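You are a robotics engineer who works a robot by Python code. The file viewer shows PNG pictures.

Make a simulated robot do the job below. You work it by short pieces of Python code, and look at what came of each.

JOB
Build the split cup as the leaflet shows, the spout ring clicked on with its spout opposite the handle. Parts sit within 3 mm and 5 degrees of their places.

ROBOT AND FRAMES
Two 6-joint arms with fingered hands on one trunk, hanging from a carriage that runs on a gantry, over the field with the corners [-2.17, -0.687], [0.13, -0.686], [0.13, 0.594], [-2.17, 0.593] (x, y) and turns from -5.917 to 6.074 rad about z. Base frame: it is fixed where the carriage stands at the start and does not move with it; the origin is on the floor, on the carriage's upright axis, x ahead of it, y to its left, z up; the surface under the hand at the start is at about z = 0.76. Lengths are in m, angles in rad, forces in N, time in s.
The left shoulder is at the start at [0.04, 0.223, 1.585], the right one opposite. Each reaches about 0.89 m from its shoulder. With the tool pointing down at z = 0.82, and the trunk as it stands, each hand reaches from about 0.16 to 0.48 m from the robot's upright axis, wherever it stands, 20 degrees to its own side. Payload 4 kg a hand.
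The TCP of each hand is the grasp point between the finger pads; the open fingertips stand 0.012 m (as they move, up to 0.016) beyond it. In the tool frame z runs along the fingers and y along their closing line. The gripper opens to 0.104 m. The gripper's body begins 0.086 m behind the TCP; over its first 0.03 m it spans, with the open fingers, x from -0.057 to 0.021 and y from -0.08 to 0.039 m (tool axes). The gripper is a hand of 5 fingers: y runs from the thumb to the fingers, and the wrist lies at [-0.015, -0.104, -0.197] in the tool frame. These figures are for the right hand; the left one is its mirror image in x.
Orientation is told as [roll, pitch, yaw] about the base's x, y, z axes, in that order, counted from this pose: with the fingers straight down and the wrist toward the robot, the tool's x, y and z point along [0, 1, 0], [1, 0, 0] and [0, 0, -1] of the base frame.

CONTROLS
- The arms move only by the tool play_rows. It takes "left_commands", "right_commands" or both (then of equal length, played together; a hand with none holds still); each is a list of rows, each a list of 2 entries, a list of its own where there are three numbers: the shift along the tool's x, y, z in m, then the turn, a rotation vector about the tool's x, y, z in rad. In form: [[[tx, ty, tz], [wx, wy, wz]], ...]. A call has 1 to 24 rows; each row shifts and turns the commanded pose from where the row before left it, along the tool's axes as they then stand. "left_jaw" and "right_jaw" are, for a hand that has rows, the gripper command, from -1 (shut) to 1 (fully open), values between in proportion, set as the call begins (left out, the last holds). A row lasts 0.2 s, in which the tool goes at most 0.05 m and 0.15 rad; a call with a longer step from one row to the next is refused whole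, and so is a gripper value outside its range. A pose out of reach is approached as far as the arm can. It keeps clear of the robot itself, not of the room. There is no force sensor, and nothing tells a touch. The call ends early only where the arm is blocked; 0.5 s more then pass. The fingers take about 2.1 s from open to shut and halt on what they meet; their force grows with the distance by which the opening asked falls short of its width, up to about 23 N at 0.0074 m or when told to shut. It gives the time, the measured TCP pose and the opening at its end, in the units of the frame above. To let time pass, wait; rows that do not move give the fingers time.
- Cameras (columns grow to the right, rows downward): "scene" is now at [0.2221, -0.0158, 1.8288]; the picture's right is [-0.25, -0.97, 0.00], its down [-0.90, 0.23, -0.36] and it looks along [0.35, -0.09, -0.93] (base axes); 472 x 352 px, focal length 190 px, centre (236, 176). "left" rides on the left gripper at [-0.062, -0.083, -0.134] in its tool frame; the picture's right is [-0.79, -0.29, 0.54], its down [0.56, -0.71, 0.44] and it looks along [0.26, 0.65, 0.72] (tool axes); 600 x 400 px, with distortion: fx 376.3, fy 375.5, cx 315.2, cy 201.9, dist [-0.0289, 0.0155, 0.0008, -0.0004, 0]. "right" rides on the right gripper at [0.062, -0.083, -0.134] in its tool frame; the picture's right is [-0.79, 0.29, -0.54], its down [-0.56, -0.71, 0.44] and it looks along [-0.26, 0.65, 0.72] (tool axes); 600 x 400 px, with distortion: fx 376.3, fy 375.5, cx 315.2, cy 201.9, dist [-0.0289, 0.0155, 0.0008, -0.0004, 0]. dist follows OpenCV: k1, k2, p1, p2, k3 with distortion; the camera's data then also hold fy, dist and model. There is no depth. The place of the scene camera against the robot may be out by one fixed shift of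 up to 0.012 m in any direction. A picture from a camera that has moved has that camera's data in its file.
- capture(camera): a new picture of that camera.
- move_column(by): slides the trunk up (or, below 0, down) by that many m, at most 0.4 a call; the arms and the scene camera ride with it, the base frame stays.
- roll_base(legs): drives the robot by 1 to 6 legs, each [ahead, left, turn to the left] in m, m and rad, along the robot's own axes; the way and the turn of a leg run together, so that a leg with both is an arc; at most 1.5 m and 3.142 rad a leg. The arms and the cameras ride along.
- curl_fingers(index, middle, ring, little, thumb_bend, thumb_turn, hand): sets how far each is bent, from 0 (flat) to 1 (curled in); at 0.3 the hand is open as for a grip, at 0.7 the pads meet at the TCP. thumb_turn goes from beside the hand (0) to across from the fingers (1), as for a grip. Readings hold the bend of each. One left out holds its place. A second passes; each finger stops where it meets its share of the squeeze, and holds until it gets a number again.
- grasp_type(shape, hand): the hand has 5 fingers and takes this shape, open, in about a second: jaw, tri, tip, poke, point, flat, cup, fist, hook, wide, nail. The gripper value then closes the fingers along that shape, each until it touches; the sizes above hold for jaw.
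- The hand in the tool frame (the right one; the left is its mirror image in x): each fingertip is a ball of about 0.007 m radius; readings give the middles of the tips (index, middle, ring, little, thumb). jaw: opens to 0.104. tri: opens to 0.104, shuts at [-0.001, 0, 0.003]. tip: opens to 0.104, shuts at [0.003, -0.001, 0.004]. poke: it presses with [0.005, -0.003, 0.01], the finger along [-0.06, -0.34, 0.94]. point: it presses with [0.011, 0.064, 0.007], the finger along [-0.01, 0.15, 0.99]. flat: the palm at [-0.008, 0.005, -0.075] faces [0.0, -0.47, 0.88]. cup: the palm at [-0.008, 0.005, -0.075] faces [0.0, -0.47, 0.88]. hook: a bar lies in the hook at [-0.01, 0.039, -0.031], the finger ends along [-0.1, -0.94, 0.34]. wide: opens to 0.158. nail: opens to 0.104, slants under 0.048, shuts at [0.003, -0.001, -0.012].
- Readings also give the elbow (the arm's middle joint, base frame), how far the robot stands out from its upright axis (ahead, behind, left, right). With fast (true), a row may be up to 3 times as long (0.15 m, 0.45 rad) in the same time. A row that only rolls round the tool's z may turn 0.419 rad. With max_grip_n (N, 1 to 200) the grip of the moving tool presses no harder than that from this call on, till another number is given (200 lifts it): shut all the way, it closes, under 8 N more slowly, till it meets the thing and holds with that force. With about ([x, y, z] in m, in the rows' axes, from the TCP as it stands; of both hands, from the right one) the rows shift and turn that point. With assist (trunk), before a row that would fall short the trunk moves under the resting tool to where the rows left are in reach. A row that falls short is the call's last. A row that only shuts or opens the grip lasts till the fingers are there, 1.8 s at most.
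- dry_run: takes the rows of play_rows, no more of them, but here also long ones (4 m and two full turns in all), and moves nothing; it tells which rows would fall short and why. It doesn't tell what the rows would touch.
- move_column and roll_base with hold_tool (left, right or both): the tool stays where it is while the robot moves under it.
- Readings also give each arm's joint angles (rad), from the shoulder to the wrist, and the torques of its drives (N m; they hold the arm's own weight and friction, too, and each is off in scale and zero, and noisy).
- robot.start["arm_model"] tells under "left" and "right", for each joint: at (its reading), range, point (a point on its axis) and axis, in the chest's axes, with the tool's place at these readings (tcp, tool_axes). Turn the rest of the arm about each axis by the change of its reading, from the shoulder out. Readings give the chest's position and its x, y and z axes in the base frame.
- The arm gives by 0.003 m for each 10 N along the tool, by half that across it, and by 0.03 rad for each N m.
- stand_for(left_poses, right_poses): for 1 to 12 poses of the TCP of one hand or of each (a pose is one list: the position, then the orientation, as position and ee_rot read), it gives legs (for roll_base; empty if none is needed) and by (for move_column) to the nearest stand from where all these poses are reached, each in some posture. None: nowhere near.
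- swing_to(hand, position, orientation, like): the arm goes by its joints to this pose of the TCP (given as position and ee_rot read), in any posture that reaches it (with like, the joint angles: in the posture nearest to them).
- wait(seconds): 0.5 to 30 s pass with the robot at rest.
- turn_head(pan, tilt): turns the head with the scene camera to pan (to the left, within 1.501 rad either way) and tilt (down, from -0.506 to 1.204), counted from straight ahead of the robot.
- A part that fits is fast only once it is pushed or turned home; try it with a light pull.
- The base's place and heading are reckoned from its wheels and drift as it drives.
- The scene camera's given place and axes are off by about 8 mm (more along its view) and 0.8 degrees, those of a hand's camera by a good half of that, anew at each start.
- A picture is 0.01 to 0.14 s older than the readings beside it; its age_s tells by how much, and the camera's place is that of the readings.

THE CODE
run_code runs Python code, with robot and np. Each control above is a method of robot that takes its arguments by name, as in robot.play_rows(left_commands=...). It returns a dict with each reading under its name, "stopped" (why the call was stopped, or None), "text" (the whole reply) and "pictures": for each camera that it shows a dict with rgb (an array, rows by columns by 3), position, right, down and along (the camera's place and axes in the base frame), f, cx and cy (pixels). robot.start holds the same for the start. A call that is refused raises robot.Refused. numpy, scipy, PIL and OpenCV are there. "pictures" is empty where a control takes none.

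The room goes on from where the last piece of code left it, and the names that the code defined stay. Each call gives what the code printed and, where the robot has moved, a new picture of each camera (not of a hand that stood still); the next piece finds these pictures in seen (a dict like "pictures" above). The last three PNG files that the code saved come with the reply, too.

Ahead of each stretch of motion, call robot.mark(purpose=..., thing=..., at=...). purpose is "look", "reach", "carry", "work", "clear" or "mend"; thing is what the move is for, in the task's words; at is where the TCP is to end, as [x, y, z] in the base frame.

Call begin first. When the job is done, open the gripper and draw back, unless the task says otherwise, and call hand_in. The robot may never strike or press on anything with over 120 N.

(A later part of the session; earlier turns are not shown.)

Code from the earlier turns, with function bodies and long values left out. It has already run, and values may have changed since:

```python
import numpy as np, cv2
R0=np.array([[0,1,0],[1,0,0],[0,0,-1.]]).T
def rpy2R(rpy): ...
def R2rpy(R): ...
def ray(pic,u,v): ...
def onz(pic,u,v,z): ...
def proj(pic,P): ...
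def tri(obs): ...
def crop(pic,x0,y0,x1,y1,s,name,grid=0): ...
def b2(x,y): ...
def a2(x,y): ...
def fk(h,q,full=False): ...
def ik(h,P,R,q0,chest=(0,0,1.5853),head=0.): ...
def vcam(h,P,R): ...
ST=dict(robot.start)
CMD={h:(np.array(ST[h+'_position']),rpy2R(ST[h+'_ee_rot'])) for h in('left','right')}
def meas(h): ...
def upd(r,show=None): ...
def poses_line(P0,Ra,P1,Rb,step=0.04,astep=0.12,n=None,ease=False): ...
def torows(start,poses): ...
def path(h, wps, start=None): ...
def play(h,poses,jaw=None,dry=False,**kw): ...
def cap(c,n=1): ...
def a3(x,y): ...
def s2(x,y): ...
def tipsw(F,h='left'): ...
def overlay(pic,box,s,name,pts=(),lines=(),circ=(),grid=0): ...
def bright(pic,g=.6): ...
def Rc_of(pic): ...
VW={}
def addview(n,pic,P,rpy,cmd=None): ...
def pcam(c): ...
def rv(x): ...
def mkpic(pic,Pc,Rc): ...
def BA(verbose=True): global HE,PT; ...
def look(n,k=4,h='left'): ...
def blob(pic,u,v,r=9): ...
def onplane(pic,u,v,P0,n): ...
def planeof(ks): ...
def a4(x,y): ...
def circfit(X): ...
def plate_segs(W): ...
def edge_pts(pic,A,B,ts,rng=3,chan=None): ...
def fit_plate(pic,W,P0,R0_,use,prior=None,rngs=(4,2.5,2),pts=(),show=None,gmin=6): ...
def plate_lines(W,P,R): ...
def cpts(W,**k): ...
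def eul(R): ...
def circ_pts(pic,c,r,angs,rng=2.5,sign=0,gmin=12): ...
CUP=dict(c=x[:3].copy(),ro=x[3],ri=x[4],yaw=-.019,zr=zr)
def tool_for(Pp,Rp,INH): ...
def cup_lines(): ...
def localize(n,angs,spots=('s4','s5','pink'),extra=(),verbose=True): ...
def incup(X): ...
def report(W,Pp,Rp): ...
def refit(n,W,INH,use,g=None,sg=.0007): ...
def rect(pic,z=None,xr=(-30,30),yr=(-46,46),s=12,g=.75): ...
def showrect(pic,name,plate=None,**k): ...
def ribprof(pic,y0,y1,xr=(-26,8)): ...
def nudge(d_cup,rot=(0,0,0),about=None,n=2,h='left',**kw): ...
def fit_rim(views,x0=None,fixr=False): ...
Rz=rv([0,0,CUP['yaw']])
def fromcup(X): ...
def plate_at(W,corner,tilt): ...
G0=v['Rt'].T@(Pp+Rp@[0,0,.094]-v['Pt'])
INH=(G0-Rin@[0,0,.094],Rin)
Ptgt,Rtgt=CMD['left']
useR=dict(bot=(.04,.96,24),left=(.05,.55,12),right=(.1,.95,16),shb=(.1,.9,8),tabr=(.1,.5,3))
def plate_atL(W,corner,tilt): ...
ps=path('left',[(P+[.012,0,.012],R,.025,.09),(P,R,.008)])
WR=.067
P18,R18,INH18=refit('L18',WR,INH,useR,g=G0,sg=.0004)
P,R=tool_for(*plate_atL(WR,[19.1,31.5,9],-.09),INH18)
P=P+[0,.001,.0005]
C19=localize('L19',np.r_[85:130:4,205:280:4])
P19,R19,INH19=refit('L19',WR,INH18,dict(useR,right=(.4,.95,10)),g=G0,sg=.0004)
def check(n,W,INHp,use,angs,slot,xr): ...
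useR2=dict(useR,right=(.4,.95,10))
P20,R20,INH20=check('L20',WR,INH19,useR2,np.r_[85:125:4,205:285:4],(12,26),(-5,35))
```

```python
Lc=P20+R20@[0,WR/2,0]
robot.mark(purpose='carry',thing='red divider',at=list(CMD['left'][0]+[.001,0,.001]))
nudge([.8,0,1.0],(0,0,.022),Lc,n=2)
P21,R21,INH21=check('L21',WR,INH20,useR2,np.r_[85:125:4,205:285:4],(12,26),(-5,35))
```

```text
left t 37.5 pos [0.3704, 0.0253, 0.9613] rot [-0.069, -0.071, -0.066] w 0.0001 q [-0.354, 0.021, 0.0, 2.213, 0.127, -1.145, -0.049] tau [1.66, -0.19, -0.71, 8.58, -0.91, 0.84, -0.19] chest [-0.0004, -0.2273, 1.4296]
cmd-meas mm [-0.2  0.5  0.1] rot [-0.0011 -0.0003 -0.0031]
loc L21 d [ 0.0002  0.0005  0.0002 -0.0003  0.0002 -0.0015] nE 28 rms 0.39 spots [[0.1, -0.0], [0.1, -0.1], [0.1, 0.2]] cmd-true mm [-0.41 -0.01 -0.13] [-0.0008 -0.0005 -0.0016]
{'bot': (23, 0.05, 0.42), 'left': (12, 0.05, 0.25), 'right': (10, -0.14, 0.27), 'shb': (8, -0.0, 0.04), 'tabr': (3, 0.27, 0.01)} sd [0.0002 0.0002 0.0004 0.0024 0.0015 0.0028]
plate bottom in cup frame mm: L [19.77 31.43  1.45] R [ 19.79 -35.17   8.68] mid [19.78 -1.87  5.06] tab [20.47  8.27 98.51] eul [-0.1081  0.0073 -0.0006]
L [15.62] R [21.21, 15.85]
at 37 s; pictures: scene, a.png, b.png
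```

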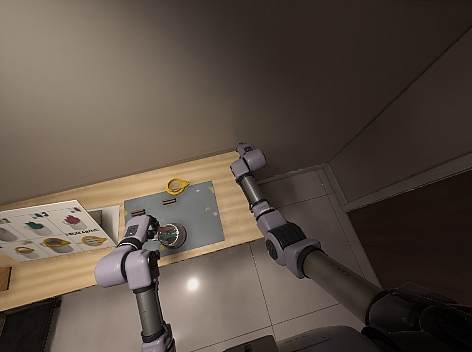

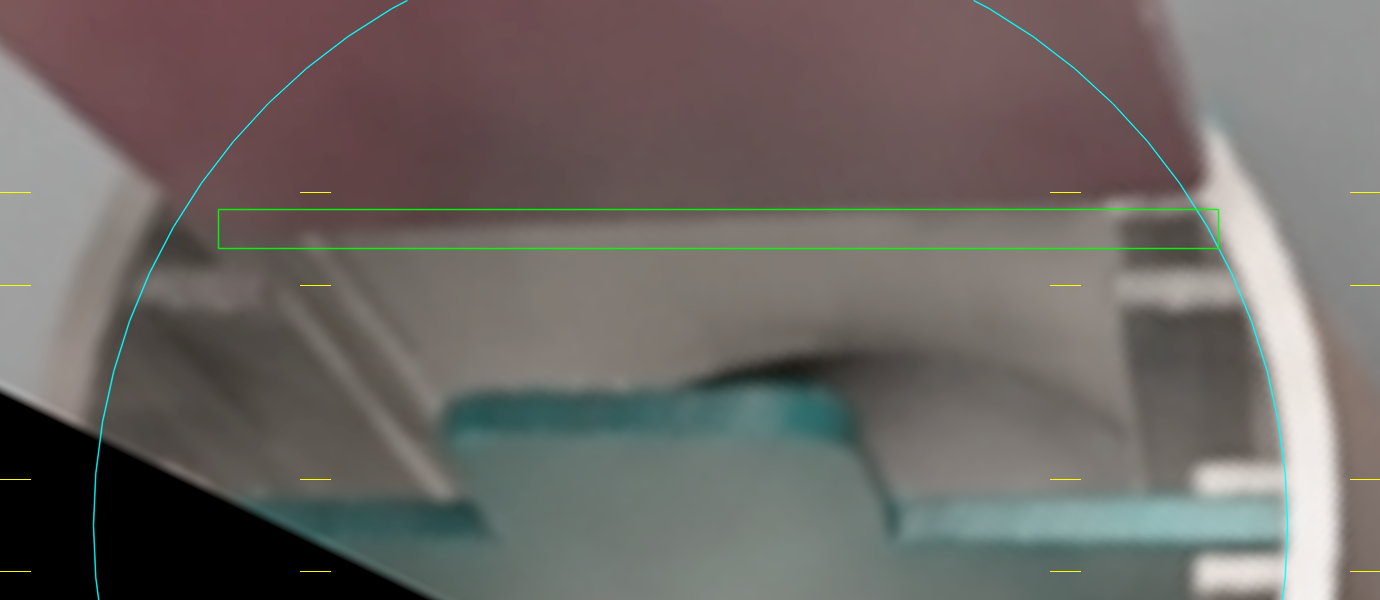

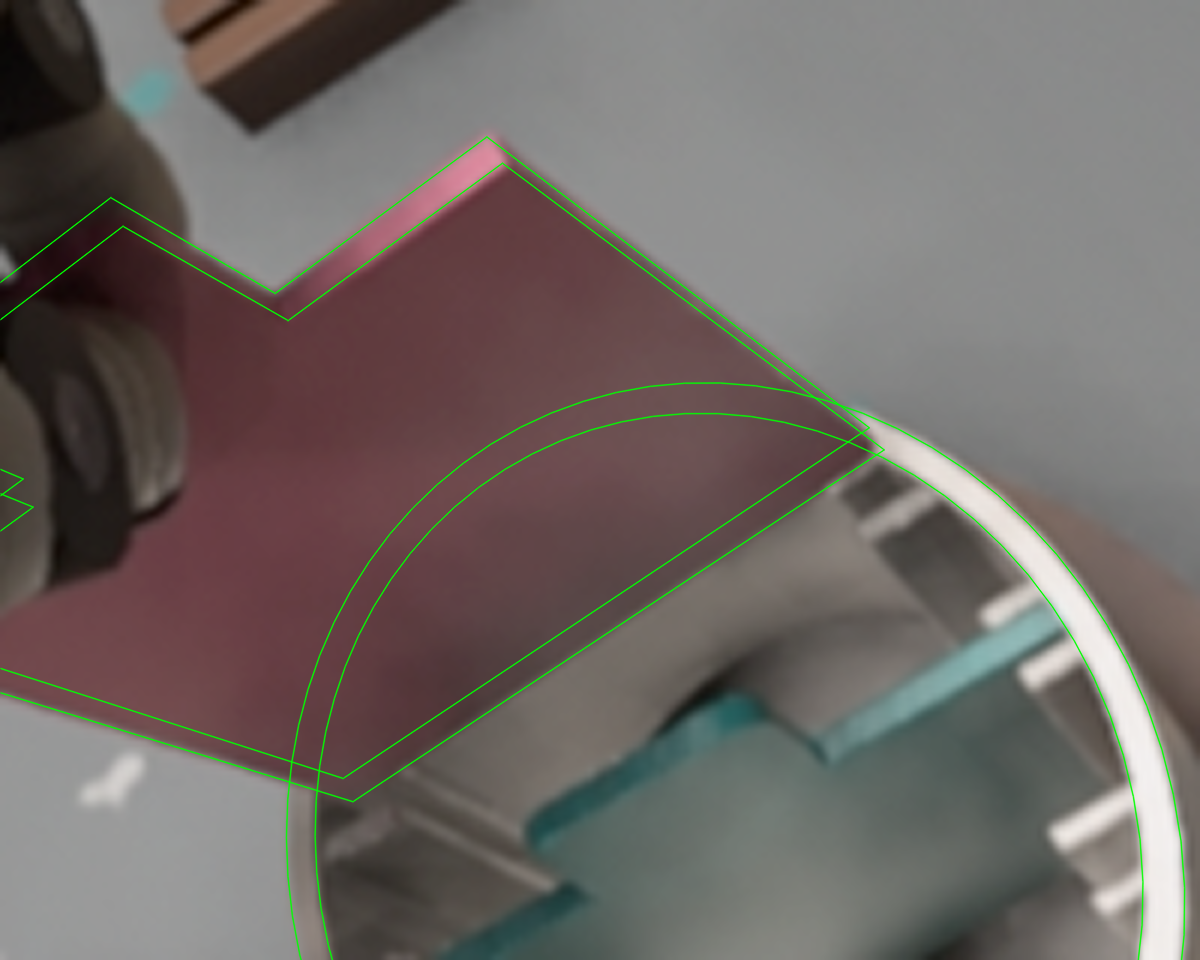

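```python
robot.mark(purpose='carry',thing='red divider',at=list(CMD['left'][0]+[0,.001,-.003]))
P0,Ra=CMD['left']
play('left',[(P0+Rz@np.array(d)/1e3,Ra) for d in([-.55,0.2,-.4],[-.55,.4,-1.6],[-.5,.6,-2.9])])
P22,R22,INH22=check('L22',WR,INH21,dict(useR2,bot=(.12,.96,22),left=(.12,.55,10)),np.r_[85:125:4,205:285:4],(12,26),(-5,35))
```

```text
left t 38.5 pos [0.3697, 0.0271, 0.9587] rot [-0.069, -0.071, -0.07] w 0.0001 q [-0.361, 0.028, 0.0, 2.208, 0.131, -1.134, -0.045] tau [1.99, 0.66, -0.52, 8.55, -0.82, 0.94, -0.09] chest [-0.0005, -0.2273, 1.4296]
cmd-meas mm [ 0.  -0.7 -0.2] rot [-0.0011 -0.0003  0.0009]
loc L22 d [-0.0004 -0.0002 -0.0003  0.0005  0.0001  0.0007] nE 29 rms 0.31 spots [[-0.1, 0.0], [-0.1, 0.0], [-0.1, 0.2]] cmd-true mm [ 0.43 -0.54  0.08] [-0.0016 -0.0004  0.0002]
{'bot': (21, 0.02, 0.15), 'left': (10, 0.05, 0.11), 'right': (10, -0.13, 0.23), 'shb': (8, 0.01, 0.05), 'tabr': (3, 0.28, 0.03)} sd [0.0002 0.0002 0.0005 0.0025 0.0016 0.0029]
plate bottom in cup frame mm: L [18.45 32.62 -1.57] R [ 18.32 -33.99   5.6 ] mid [18.38 -0.68  2.02] tab [19.1   9.38 95.47] eul [-0.1073  0.0073 -0.0027]
L [15.76] R [15.86]
at 39 s; pictures: scene, left, a.png, b.png
```

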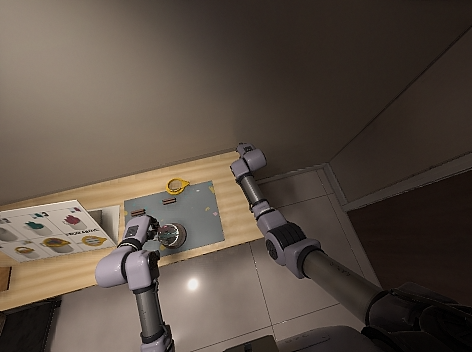

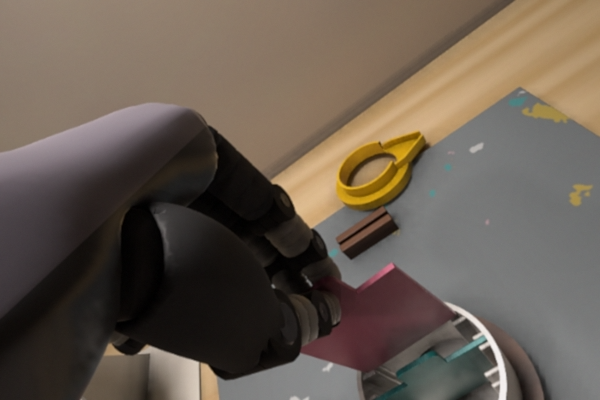

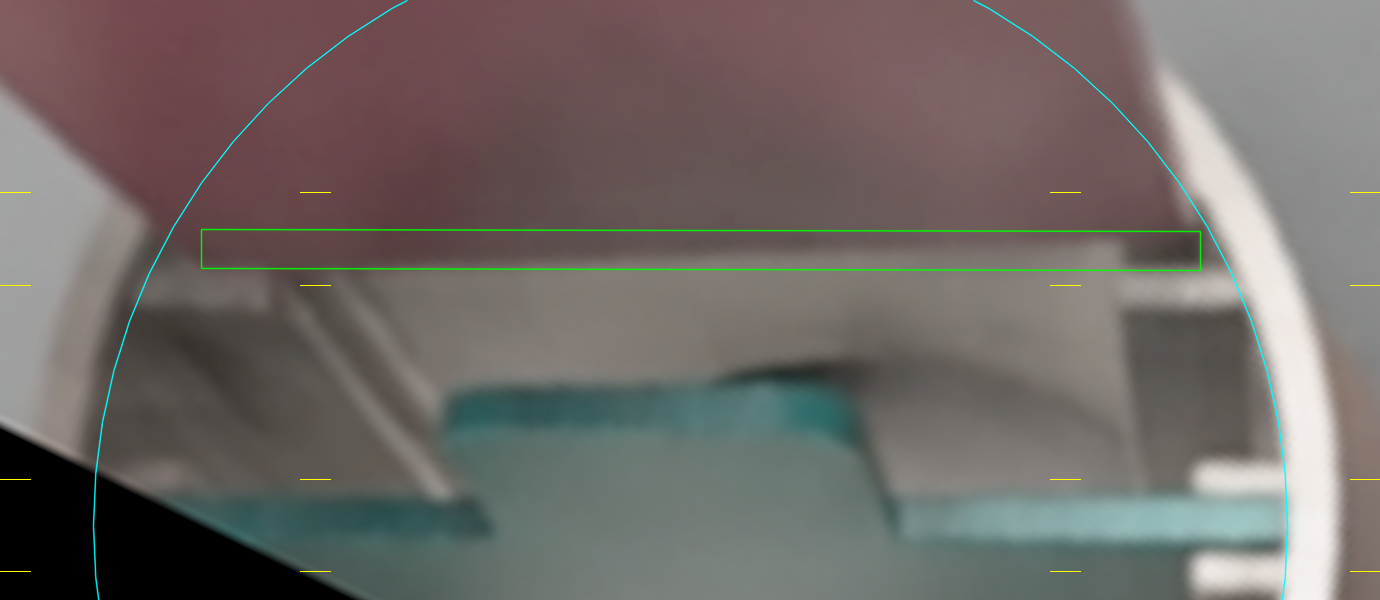

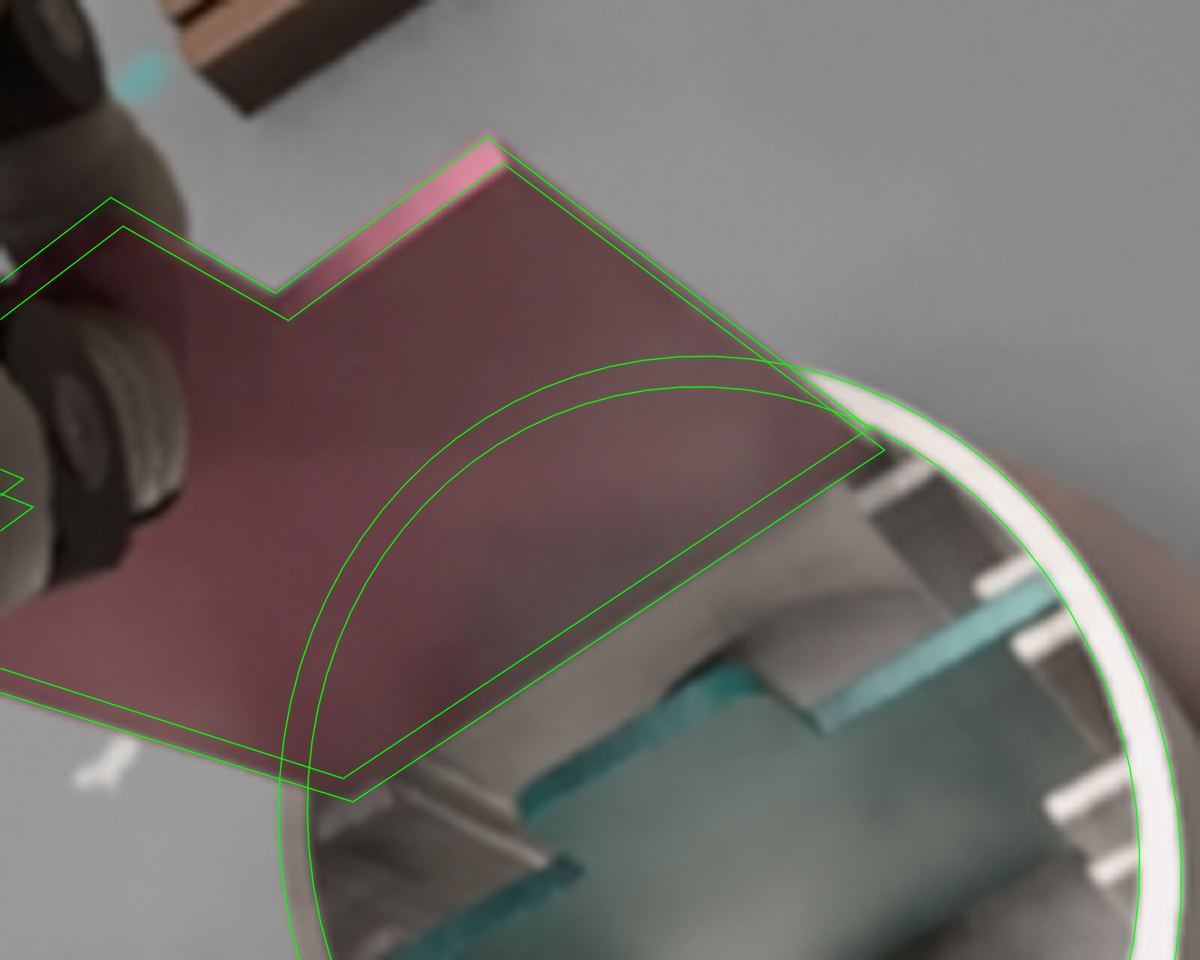

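```python
robot.mark(purpose='carry',thing='red divider',at=list(CMD['left'][0]+[0.0005,.0005,-.008]))
P0,Ra=CMD['left']
play('left',[(P0+Rz@np.array(d)/1e3,Ra) for d in([.55,0.5,-1.2],[.6,.6,-3.2],[.6,.5,-5.6],[.6,.3,-8])])
useRi=dict(bot=(.15,.85,18),left=(.2,.55,8),right=(.4,.95,10),shb=(.1,.9,8),tabr=(.1,.5,3))
P23,R23,INH23=check('L23',WR,INH22,useRi,np.r_[85:115:4,215:285:4],(12,26),(-5,35))
```

```text
left t 39.8 pos [0.3702, 0.0276, 0.951] rot [-0.069, -0.071, -0.07] w 0.0001 q [-0.365, 0.028, 0.0, 2.185, 0.133, -1.108, -0.051] tau [1.62, 0.48, -0.43, 8.83, -0.82, 0.94, -0.15] chest [-0.0004, -0.2273, 1.4296]
cmd-meas mm [ 0.1 -0.9 -0.5] rot [-0.0011 -0.0003  0.0009]
loc L23 d [-0.0005 -0.0006 -0.0002  0.0003 -0.0001  0.0009] nE 30 rms 0.32 spots [[-0.1, 0.0], [-0.1, -0.0], [-0.1, 0.1]] cmd-true mm [ 0.64 -0.34 -0.29] [-0.0014 -0.0002  0.    ]
{'bot': (18, 0.03, 0.18), 'left': (8, 0.1, 0.09), 'right': (10, -0.11, 0.21), 'shb': (8, -0.02, 0.02), 'tabr': (3, 0.28, 0.03)} sd [0.0002 0.0002 0.0005 0.0027 0.0017 0.0035]
plate bottom in cup frame mm: L [18.68 32.5  -9.24] R [ 18.53 -34.1   -1.93] mid [18.61 -0.8  -5.59] tab [19.39  9.46 87.85] eul [-0.1094  0.0081 -0.0032]
L [15.19] R [15.79]
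at 40 s; pictures: scene, left, a.png, b.png
```

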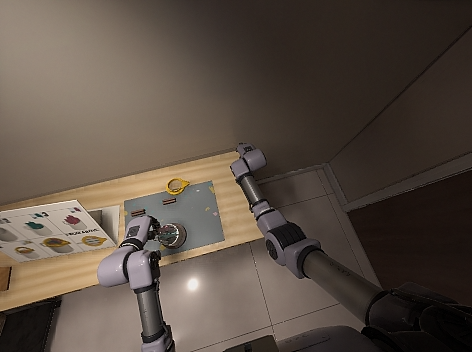

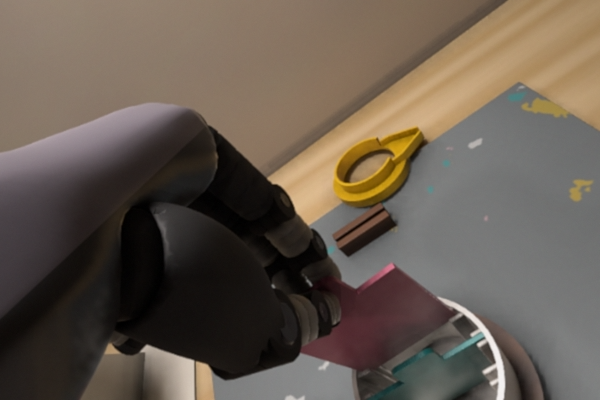

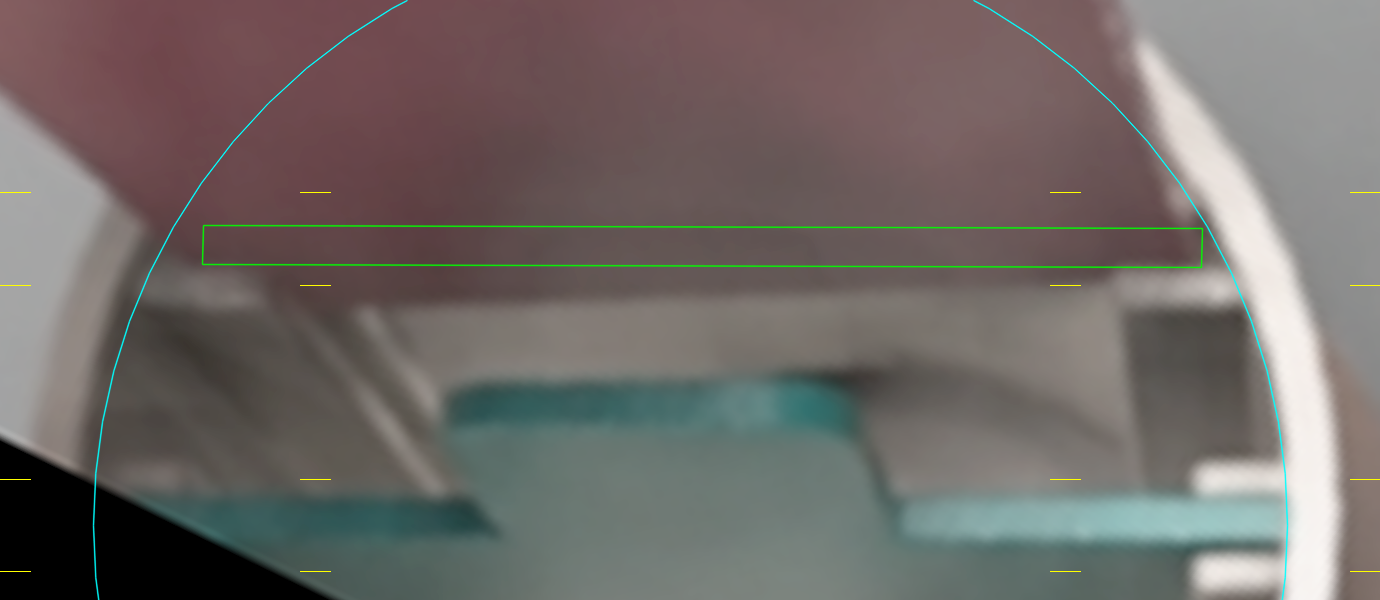

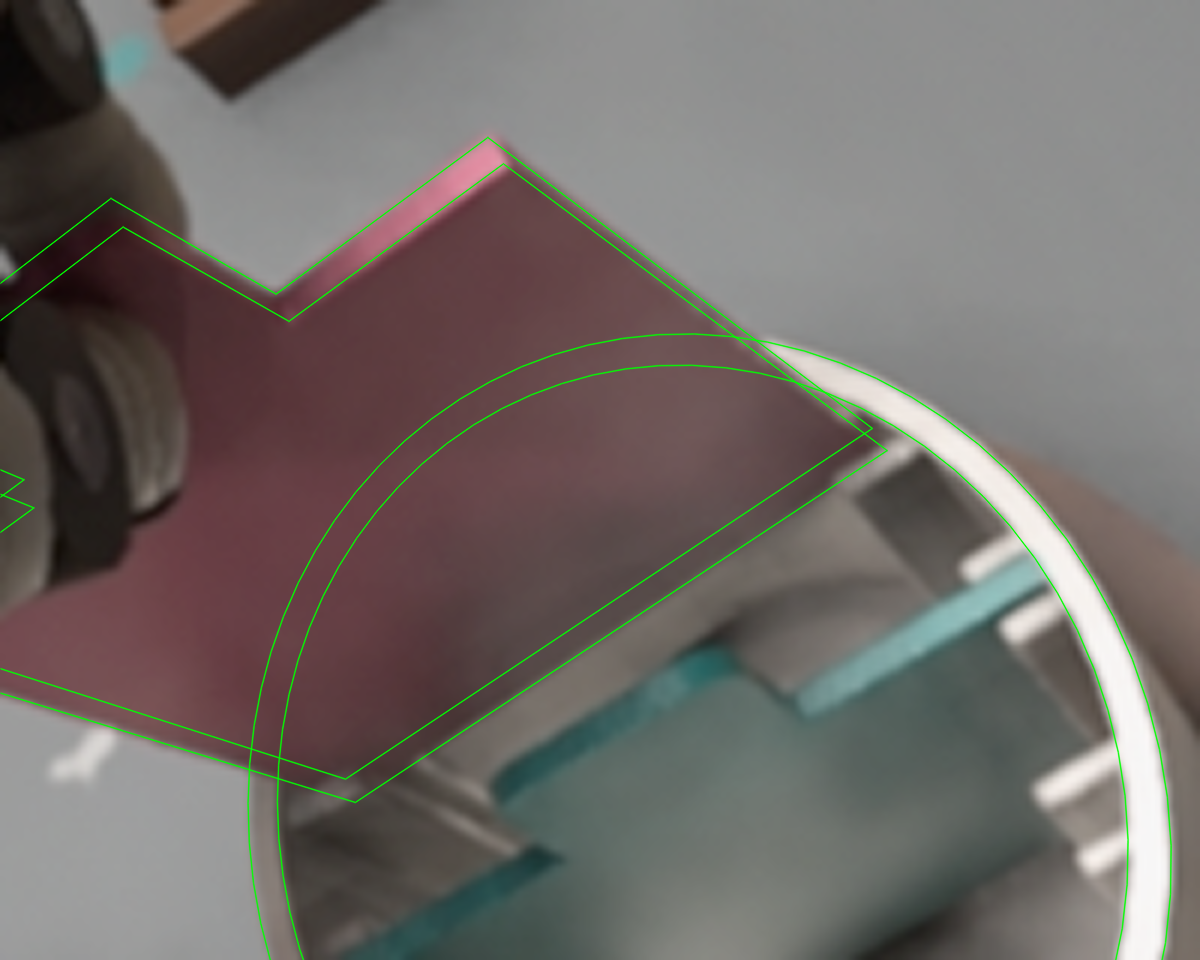

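```python
P0,Ra=CMD['left']
dR=rv(Rz@[.108,-.005,0]);Pa=P23+dR@(P0-P23)+Rz@[.0003,.0006,0]
dz=P23[2]-.7738-.009;print(dz,Pa-P0)
Rb=dR@Ra
ps=poses_line(P0,Ra,Pa-[0,0,.009],Rb,n=4)+poses_line(Pa-[0,0,.009],Rb,Pa-[0,0,dz-.006],Rb,n=6)+poses_line(Pa-[0,0,dz-.006],Rb,Pa-[0,0,dz],Rb,n=1)
play('left',ps,dry=True)
robot.mark(purpose='carry',thing='red divider',at=list(ps[-1][0]))
r=play('left',ps)
look('L24');C24=localize('L24',[]);v=VW['L24']
fit_rim([(C24,np.r_[215:335:5])],fixr=True)
Pp,Rp=v['Pt']+v['Rt']@INH23[0],v['Rt']@INH23[1];report(WR,Pp,Rp)
overlay(bright(C24,.8),(270,210,490,400),6,'a.png',lines=plate_lines(WR,Pp,Rp)+cup_lines())
```

```text
0.06721213789656323 [-0.0002 -0.0103  0.0003]
every row is in reach
left fingertips at the last pose, as now bent (base frame): [[0.374, 0.011, 0.88], [0.374, 0.027, 0.881], [0.363, 0.042, 0.949], [0.361, 0.058, 0.955], [0.361, 0.018, 0.881]]
left t 42.2 pos [0.3703, 0.0167, 0.8814] rot [0.038, -0.066, -0.076] w 0.0002 q [-0.361, -0.105, 0.0, 1.958, -0.033, -0.883, -0.157] tau [2.61, -1.49, -0.58, 8.36, -0.94, 0.76, -0.15] chest [-0.0005, -0.2273, 1.4296]
cmd-meas mm [-0.2 -0.3  2.2] rot [ 0.0001 -0.0028 -0.0006]
loc L24 d [-0.0004 -0.0008  0.0008 -0.0003 -0.0002 -0.0006] nE 0 rms 0.52 spots [[-0.0, -0.1], [0.0, -0.2], [0.1, 0.2]] cmd-true mm [0.19 0.49 1.38] [ 0.0004 -0.0027  0.    ]
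rim [0.3492 0.0195 0.8591 0.0431 0.0398] 39 0.18070878318700692
plate bottom in cup frame mm: L [ 19.2   32.33 -74.6 ] R [ 19.02 -34.67 -74.39] mid [ 19.11  -1.17 -74.5 ] tab [19.66 -0.88 19.5 ] eul [-0.0031  0.0059 -0.0027]
at 42 s; pictures: scene, left, a.png
```

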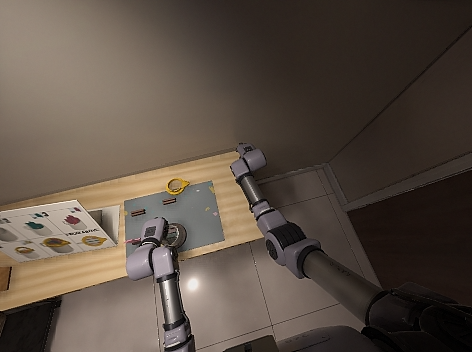

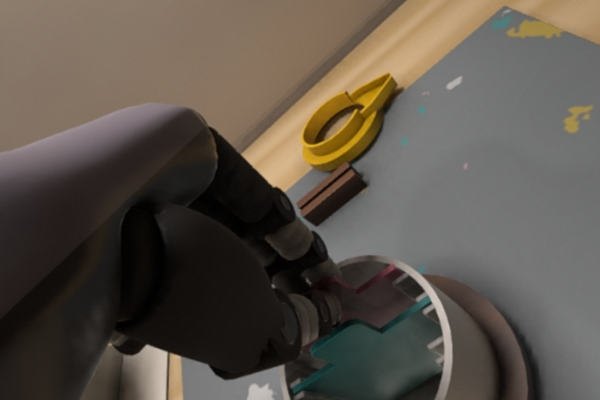

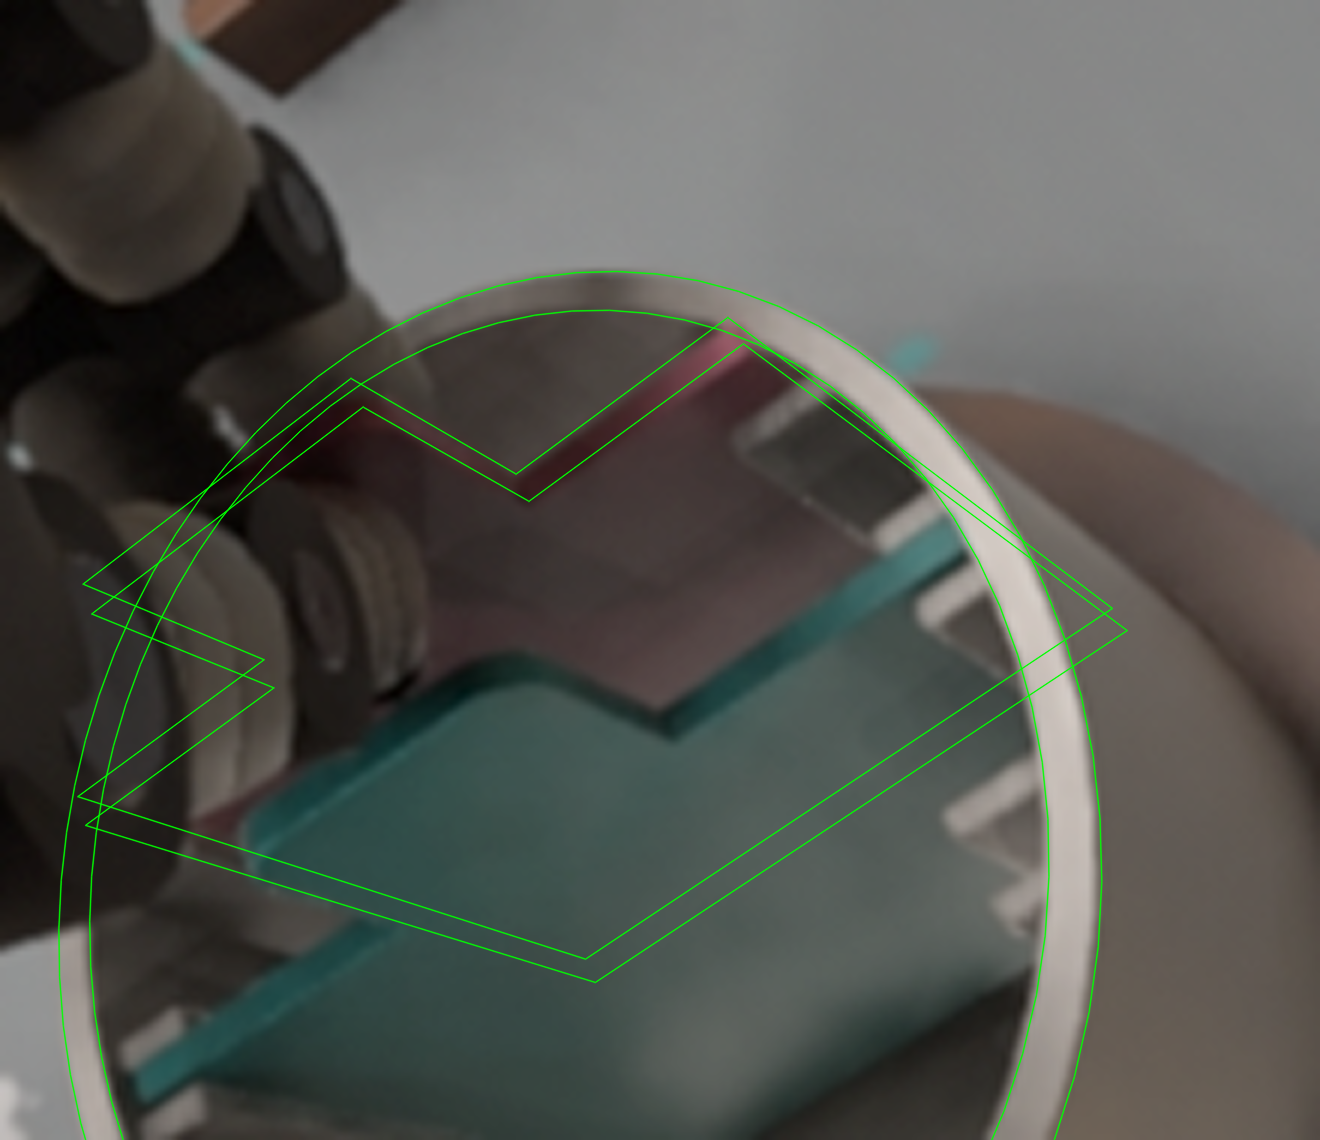

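```python
P0,Ra=CMD['left']
robot.mark(purpose='clear',thing='red divider',at=list(P0+[0,0,.03]))
play('left',[(P0,Ra)],jaw=-.83)
print(ST['left_fingertips'])
play('left',path('left',[(P0+[0,0,.010],Ra,.01),(P0+[0,0,.03],Ra,.02)]))
look('L25');C25=localize('L25',[])
x=fit_rim([(C25,np.r_[90:130:5,215:335:5])],fixr=True)
crop(bright(C25,.8),290,230,510,400,6,'a.png')
showrect(C25,'b.png',s=15)
```

```text
left t 43.7 pos [0.3706, 0.0155, 0.8824] rot [0.037, -0.068, -0.075] w 0.0102 q [-0.361, -0.105, 0.0, 1.958, -0.035, -0.883, -0.157] tau [1.64, -1.64, -0.66, 8.48, -0.92, 0.46, -0.14] chest [-0.0003, -0.2273, 1.4296]
cmd-meas mm [-0.5  0.9  1.2] rot [ 0.0012 -0.0009 -0.0015]
[[-0.0065, 0.009, 0.0046], [0.0099, 0.0081, 0.0036], [0.0266, -0.0034, -0.0654], [0.0434, -0.0067, -0.0705], [-0.0002, -0.0134, 0.0021]]
left t 44.6 pos [0.3713, 0.016, 0.914] rot [0.037, -0.068, -0.075] w 0.0092 q [-0.358, -0.12, 0.0, 2.058, -0.04, -0.986, -0.169] tau [2.6, -1.03, -0.49, 8.42, -0.81, 0.79, -0.07] chest [-0.0005, -0.2273, 1.4296]
cmd-meas mm [-1.2  0.4 -0.4] rot [ 0.0012 -0.0009 -0.0015]
loc L25 d [-0.0002 -0.0002  0.0002 -0.0002 -0.0002 -0.0003] nE 0 rms 0.33 spots [[-0.0, -0.0], [0.1, -0.1], [-0.0, 0.1]] cmd-true mm [-0.99  0.55 -0.61] [ 0.0015 -0.0007 -0.0012]
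rim [0.3489 0.0197 0.8589 0.0431 0.0398] 34 0.1299047404913161
at 45 s; pictures: scene, left, a.png, b.png
```

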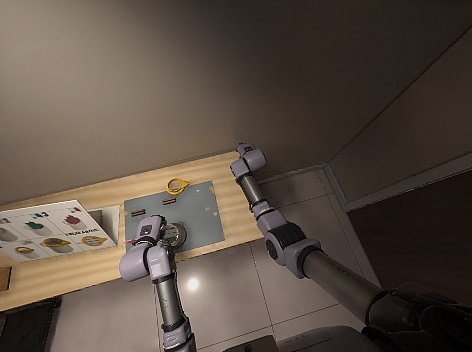

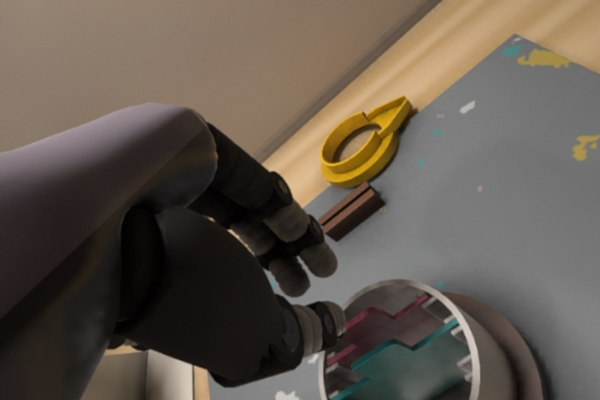

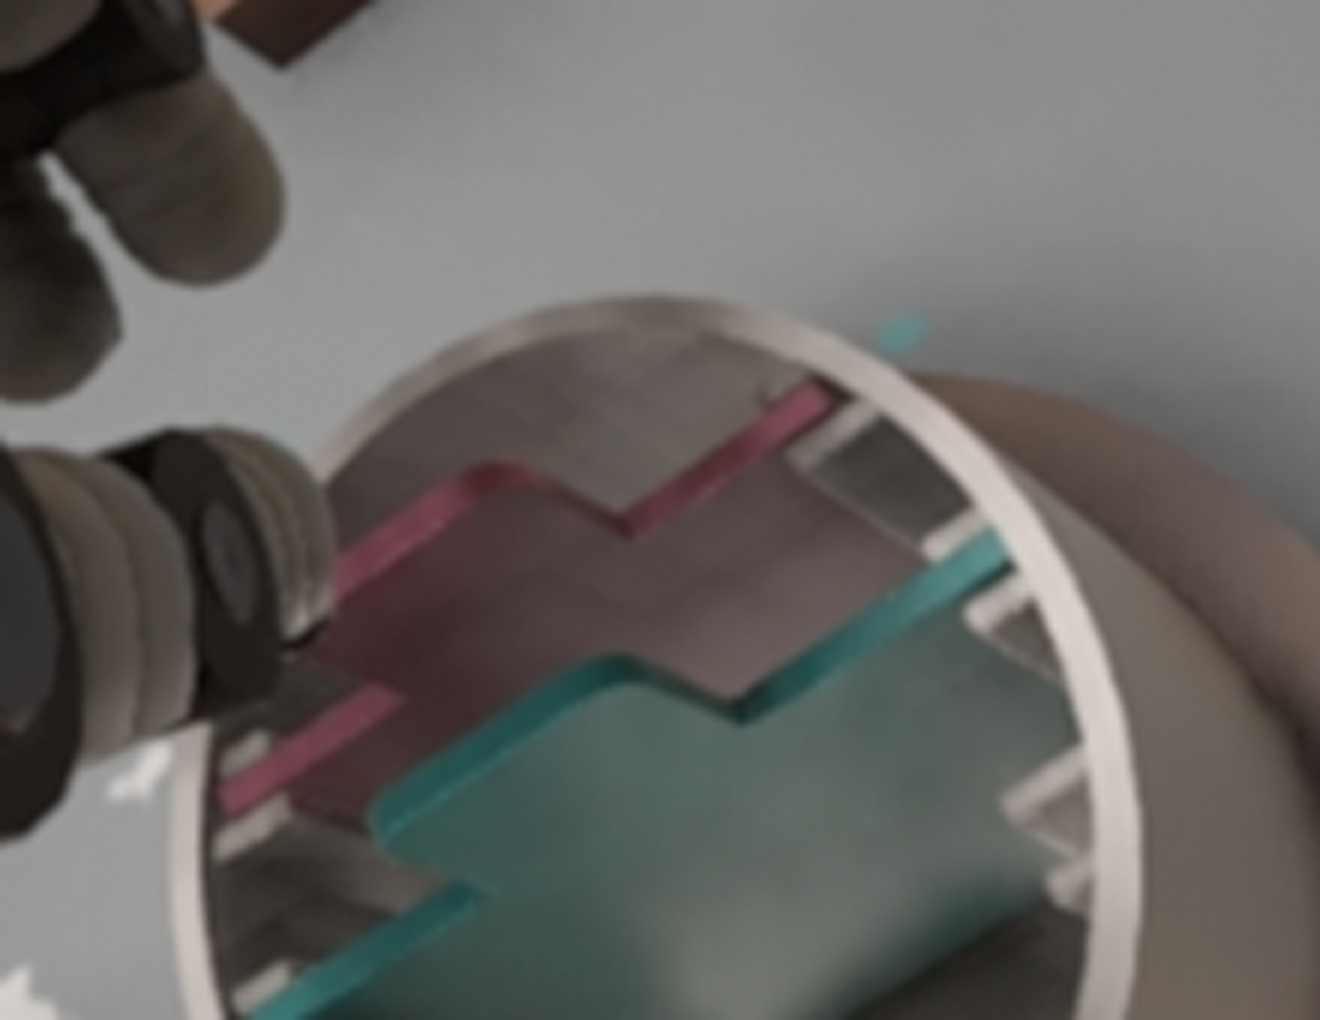

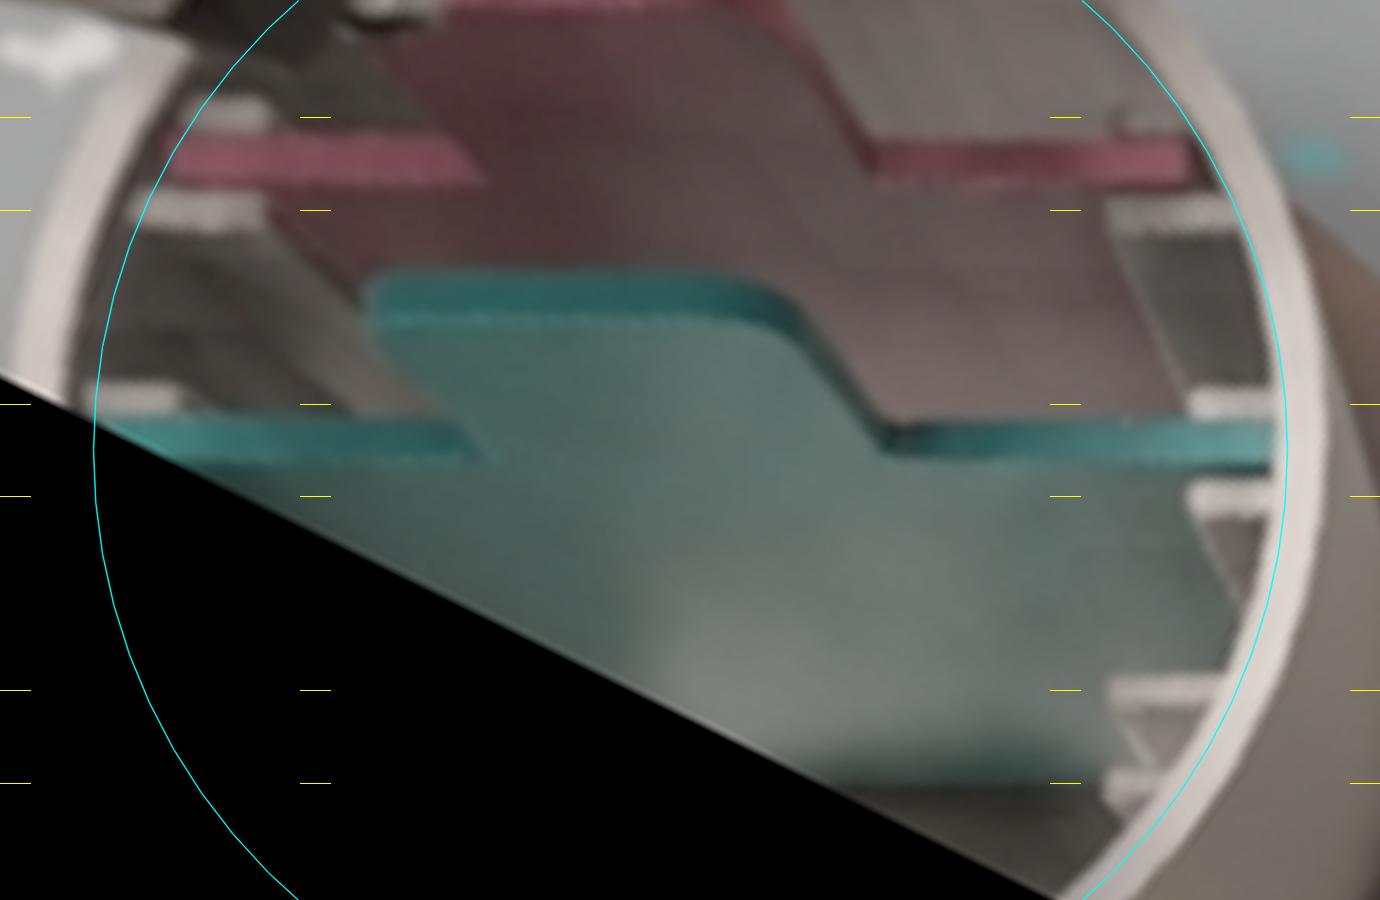

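```python
CUP['c'][:2]=[.3489,.0197];CUP['yaw']=-.006;Rz=rv([0,0,CUP['yaw']])
RIN=R0.T@rv([0,0,.095])@rv([0,.068,0])
gt=np.array([.0019,-.0017,.0055])
Rg=rv([0,0,-.035])@RIN.T;Pg=np.array([.3642,.1699,.8665])-Rg@gt+[0,.0008,.0008]
print(Pg,R2rpy(Rg),ik('left',Pg,Rg,ST['left_joint angles'],ST['chest position']))
robot.mark(purpose='reach',thing='second red divider',at=list(Pg))
ps=path('left',[(Pg+[0,-.03,.041],Rg,.032),(Pg+[0,-.005,.035],Rg,.03),(Pg+[0,0,.02],Rg,.02),(Pg,Rg,.01)])
r=play('left',ps,jaw=-.45)
look('L26');C26=localize('L26',[],spots=('s1','s2'))
overlay(bright(C26,.8),(260,170,520,400),5.5,'a.png',lines=plate_lines(WR,np.array([.3662,.170,.7705]),rv([0,-.02,-.035])),circ=[(t,.007) for t in tipsw(ST)[[0,1,4]]],grid=10)
```

```text
[0.3653 0.1686 0.8729] [ 0.0065 -0.0677 -0.1302] (array([-0.423 ,  0.5061,  0.    ,  1.8491,  0.4517, -0.6809,  0.0111]), np.float64(4.4685647354552165e-10))
left t 47.4 pos [0.3662, 0.1686, 0.8729] rot [0.005, -0.068, -0.131] w 0.0261 q [-0.415, 0.503, 0.0, 1.843, 0.463, -0.684, -0.005] tau [1.88, 7.55, -0.77, 7.47, -0.9, 0.94, -0.14] chest [-0.0005, -0.2273, 1.4296]
cmd-meas mm [-0.9  0.  -0. ] rot [0.0015 0.0001 0.0009]
loc L26 d [-0.0001  0.0008 -0.      0.0001 -0.0004  0.0002] nE 0 rms 0.46 spots [[-0.0, -0.0], [-0.1, 0.0]] cmd-true mm [-0.88 -0.77  0.03] [0.0013 0.0005 0.0007]
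at 47 s; pictures: scene, left, a.png
```

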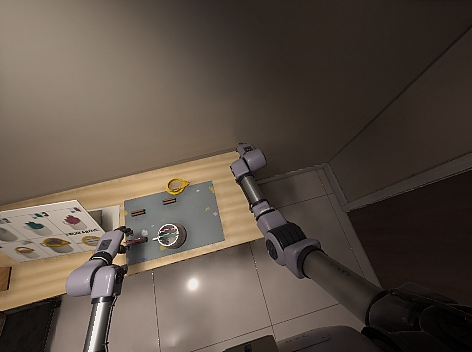

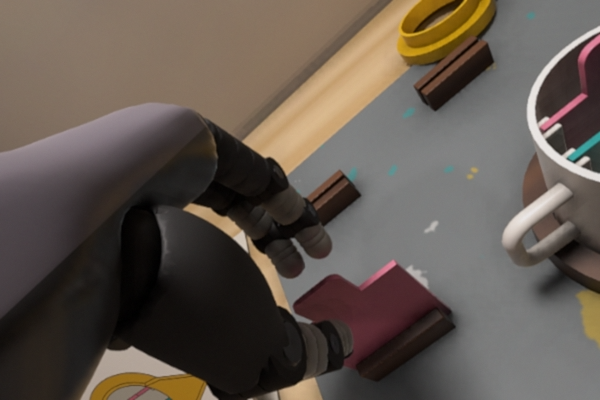

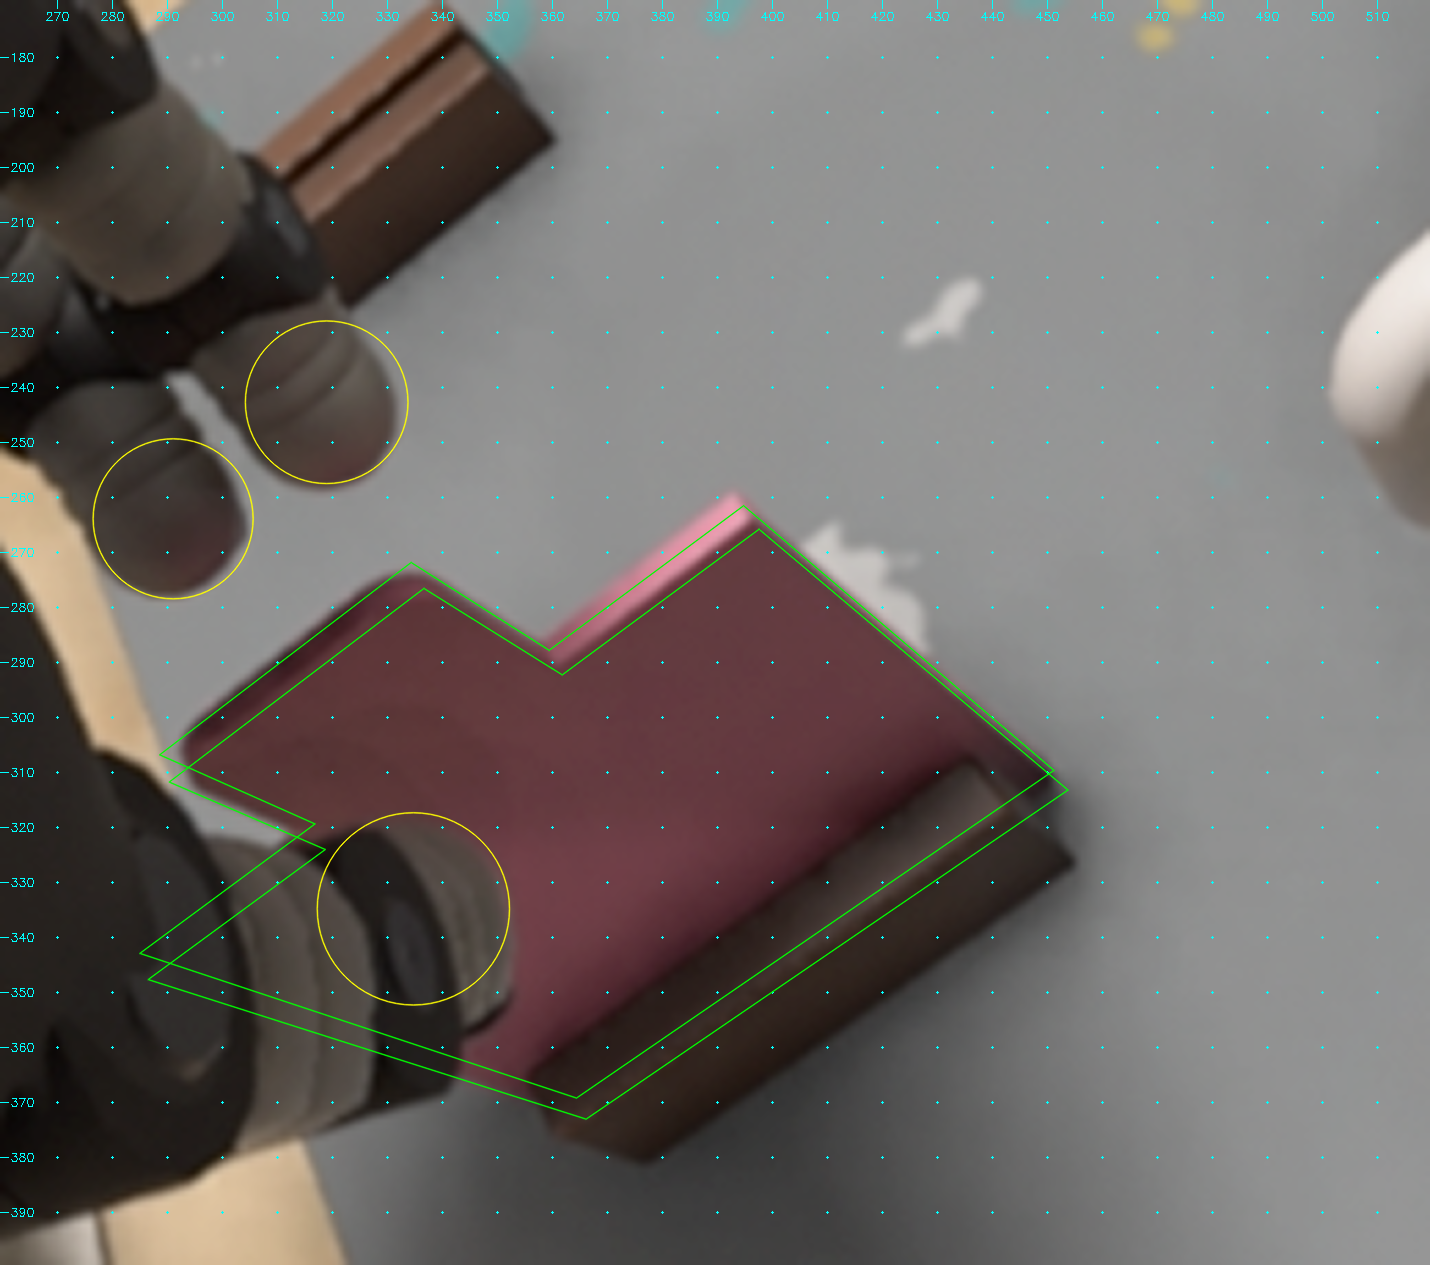

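```python
v=VW['L26']
Pp,Rp=fit_plate(C26,WR,np.array([.3665,.170,.7705]),rv([0,-.02,-.035]),dict(right=(.1,.95,12),shb=(.1,.9,8),shf=(.1,.9,6),tabr=(.2,.8,4),left=(.1,.17,3)),prior=lambda P,R:np.r_[(P[2]-.7705)/.0003,eul(R)[0]/.003,(eul(R)[2]+.035)/.005,(eul(R)[1]+.02)/.02])
g=v['Rt'].T@(Pp+Rp@[0,0,.096]-v['Pt']);print(Pp,eul(Rp),g)
d=np.clip(v['Rt']@(g-[.0022,-.0017,.005]),-.002,.002);print(d)
P0,Ra=CMD['left']
robot.mark(purpose='reach',thing='second red divider',at=list(P0+d))
r=play('left',[(P0+d,Ra)]*7,jaw=-1,max_grip_n=14)
look('L27');C27=localize('L27',[],spots=('s1','s2'));v=VW['L27']
print(ST['left_fingertips'],ST['left_bend'])
Pp,Rp=fit_plate(C27,WR,Pp,Rp,dict(right=(.1,.95,12),shb=(.1,.9,8),shf=(.1,.9,6),tabr=(.2,.8,4),left=(.1,.45,8)),prior=lambda P,R:np.r_[(P[2]-.7705)/.0003,eul(R)[0]/.005])
G0=v['Rt'].T@(Pp+Rp@[0,0,.094]-v['Pt']);print(Pp,eul(Rp),G0,eul(R0@v['Rt'].T@Rp))
overlay(bright(C27,.8),(260,200,490,400),5.5,'a.png',lines=plate_lines(WR,Pp,Rp))
```

```text
{'right': (12, -0.24, 0.45), 'shb': (8, -0.37, 0.19), 'shf': (6, 0.29, 0.09), 'tabr': (4, 0.25, 0.05), 'left': (3, -0.14, 0.86)} sd [0.0005 0.0002 0.0004 0.0025 0.0072 0.0067]
[0.3668 0.1705 0.7707] [ 0.0012 -0.0155 -0.0295] [ 0.0009 -0.0014  0.0061]
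[ 0.0002 -0.0014 -0.0011]
left t 49.2 pos [0.3657, 0.1683, 0.8699] rot [0.003, -0.068, -0.129] w 0.0001 q [-0.414, 0.496, 0.0, 1.841, 0.459, -0.684, -0.009] tau [2.09, 6.96, -0.52, 7.88, -0.97, 0.83, -0.12] chest [-0.0005, -0.2273, 1.4296]
cmd-meas mm [-0.2 -1.1  1.9] rot [ 0.0035 -0.0001 -0.001 ]
loc L27 d [-0.     -0.      0.0011 -0.0001 -0.0002 -0.0001] nE 0 rms 0.52 spots [[0.0, -0.1], [-0.1, 0.1]] cmd-true mm [-0.16 -1.04  0.82] [ 0.0035  0.0001 -0.0009]
[[-0.0062, 0.0071, 0.0053], [0.0096, 0.0053, 0.0027], [0.0255, -0.0068, -0.0604], [0.042, -0.0101, -0.0661], [0.0007, -0.0058, 0.0036]] [0.69, 0.7, 0.99, 0.99, 0.7, 1.0]
{'right': (12, 0.08, 0.22), 'shb': (8, 0.08, 0.39), 'tabr': (4, -0.07, 0.23), 'left': (8, -0.04, 0.66)} sd [0.0013 0.0005 0.0003 0.0061 0.019  0.0141]
[0.3659 0.1711 0.7704] [ 0.017  -0.0024 -0.0679] [ 0.0012 -0.0007  0.0066] [0.0182 0.0659 0.0611]
at 49 s; pictures: scene, left, a.png
```

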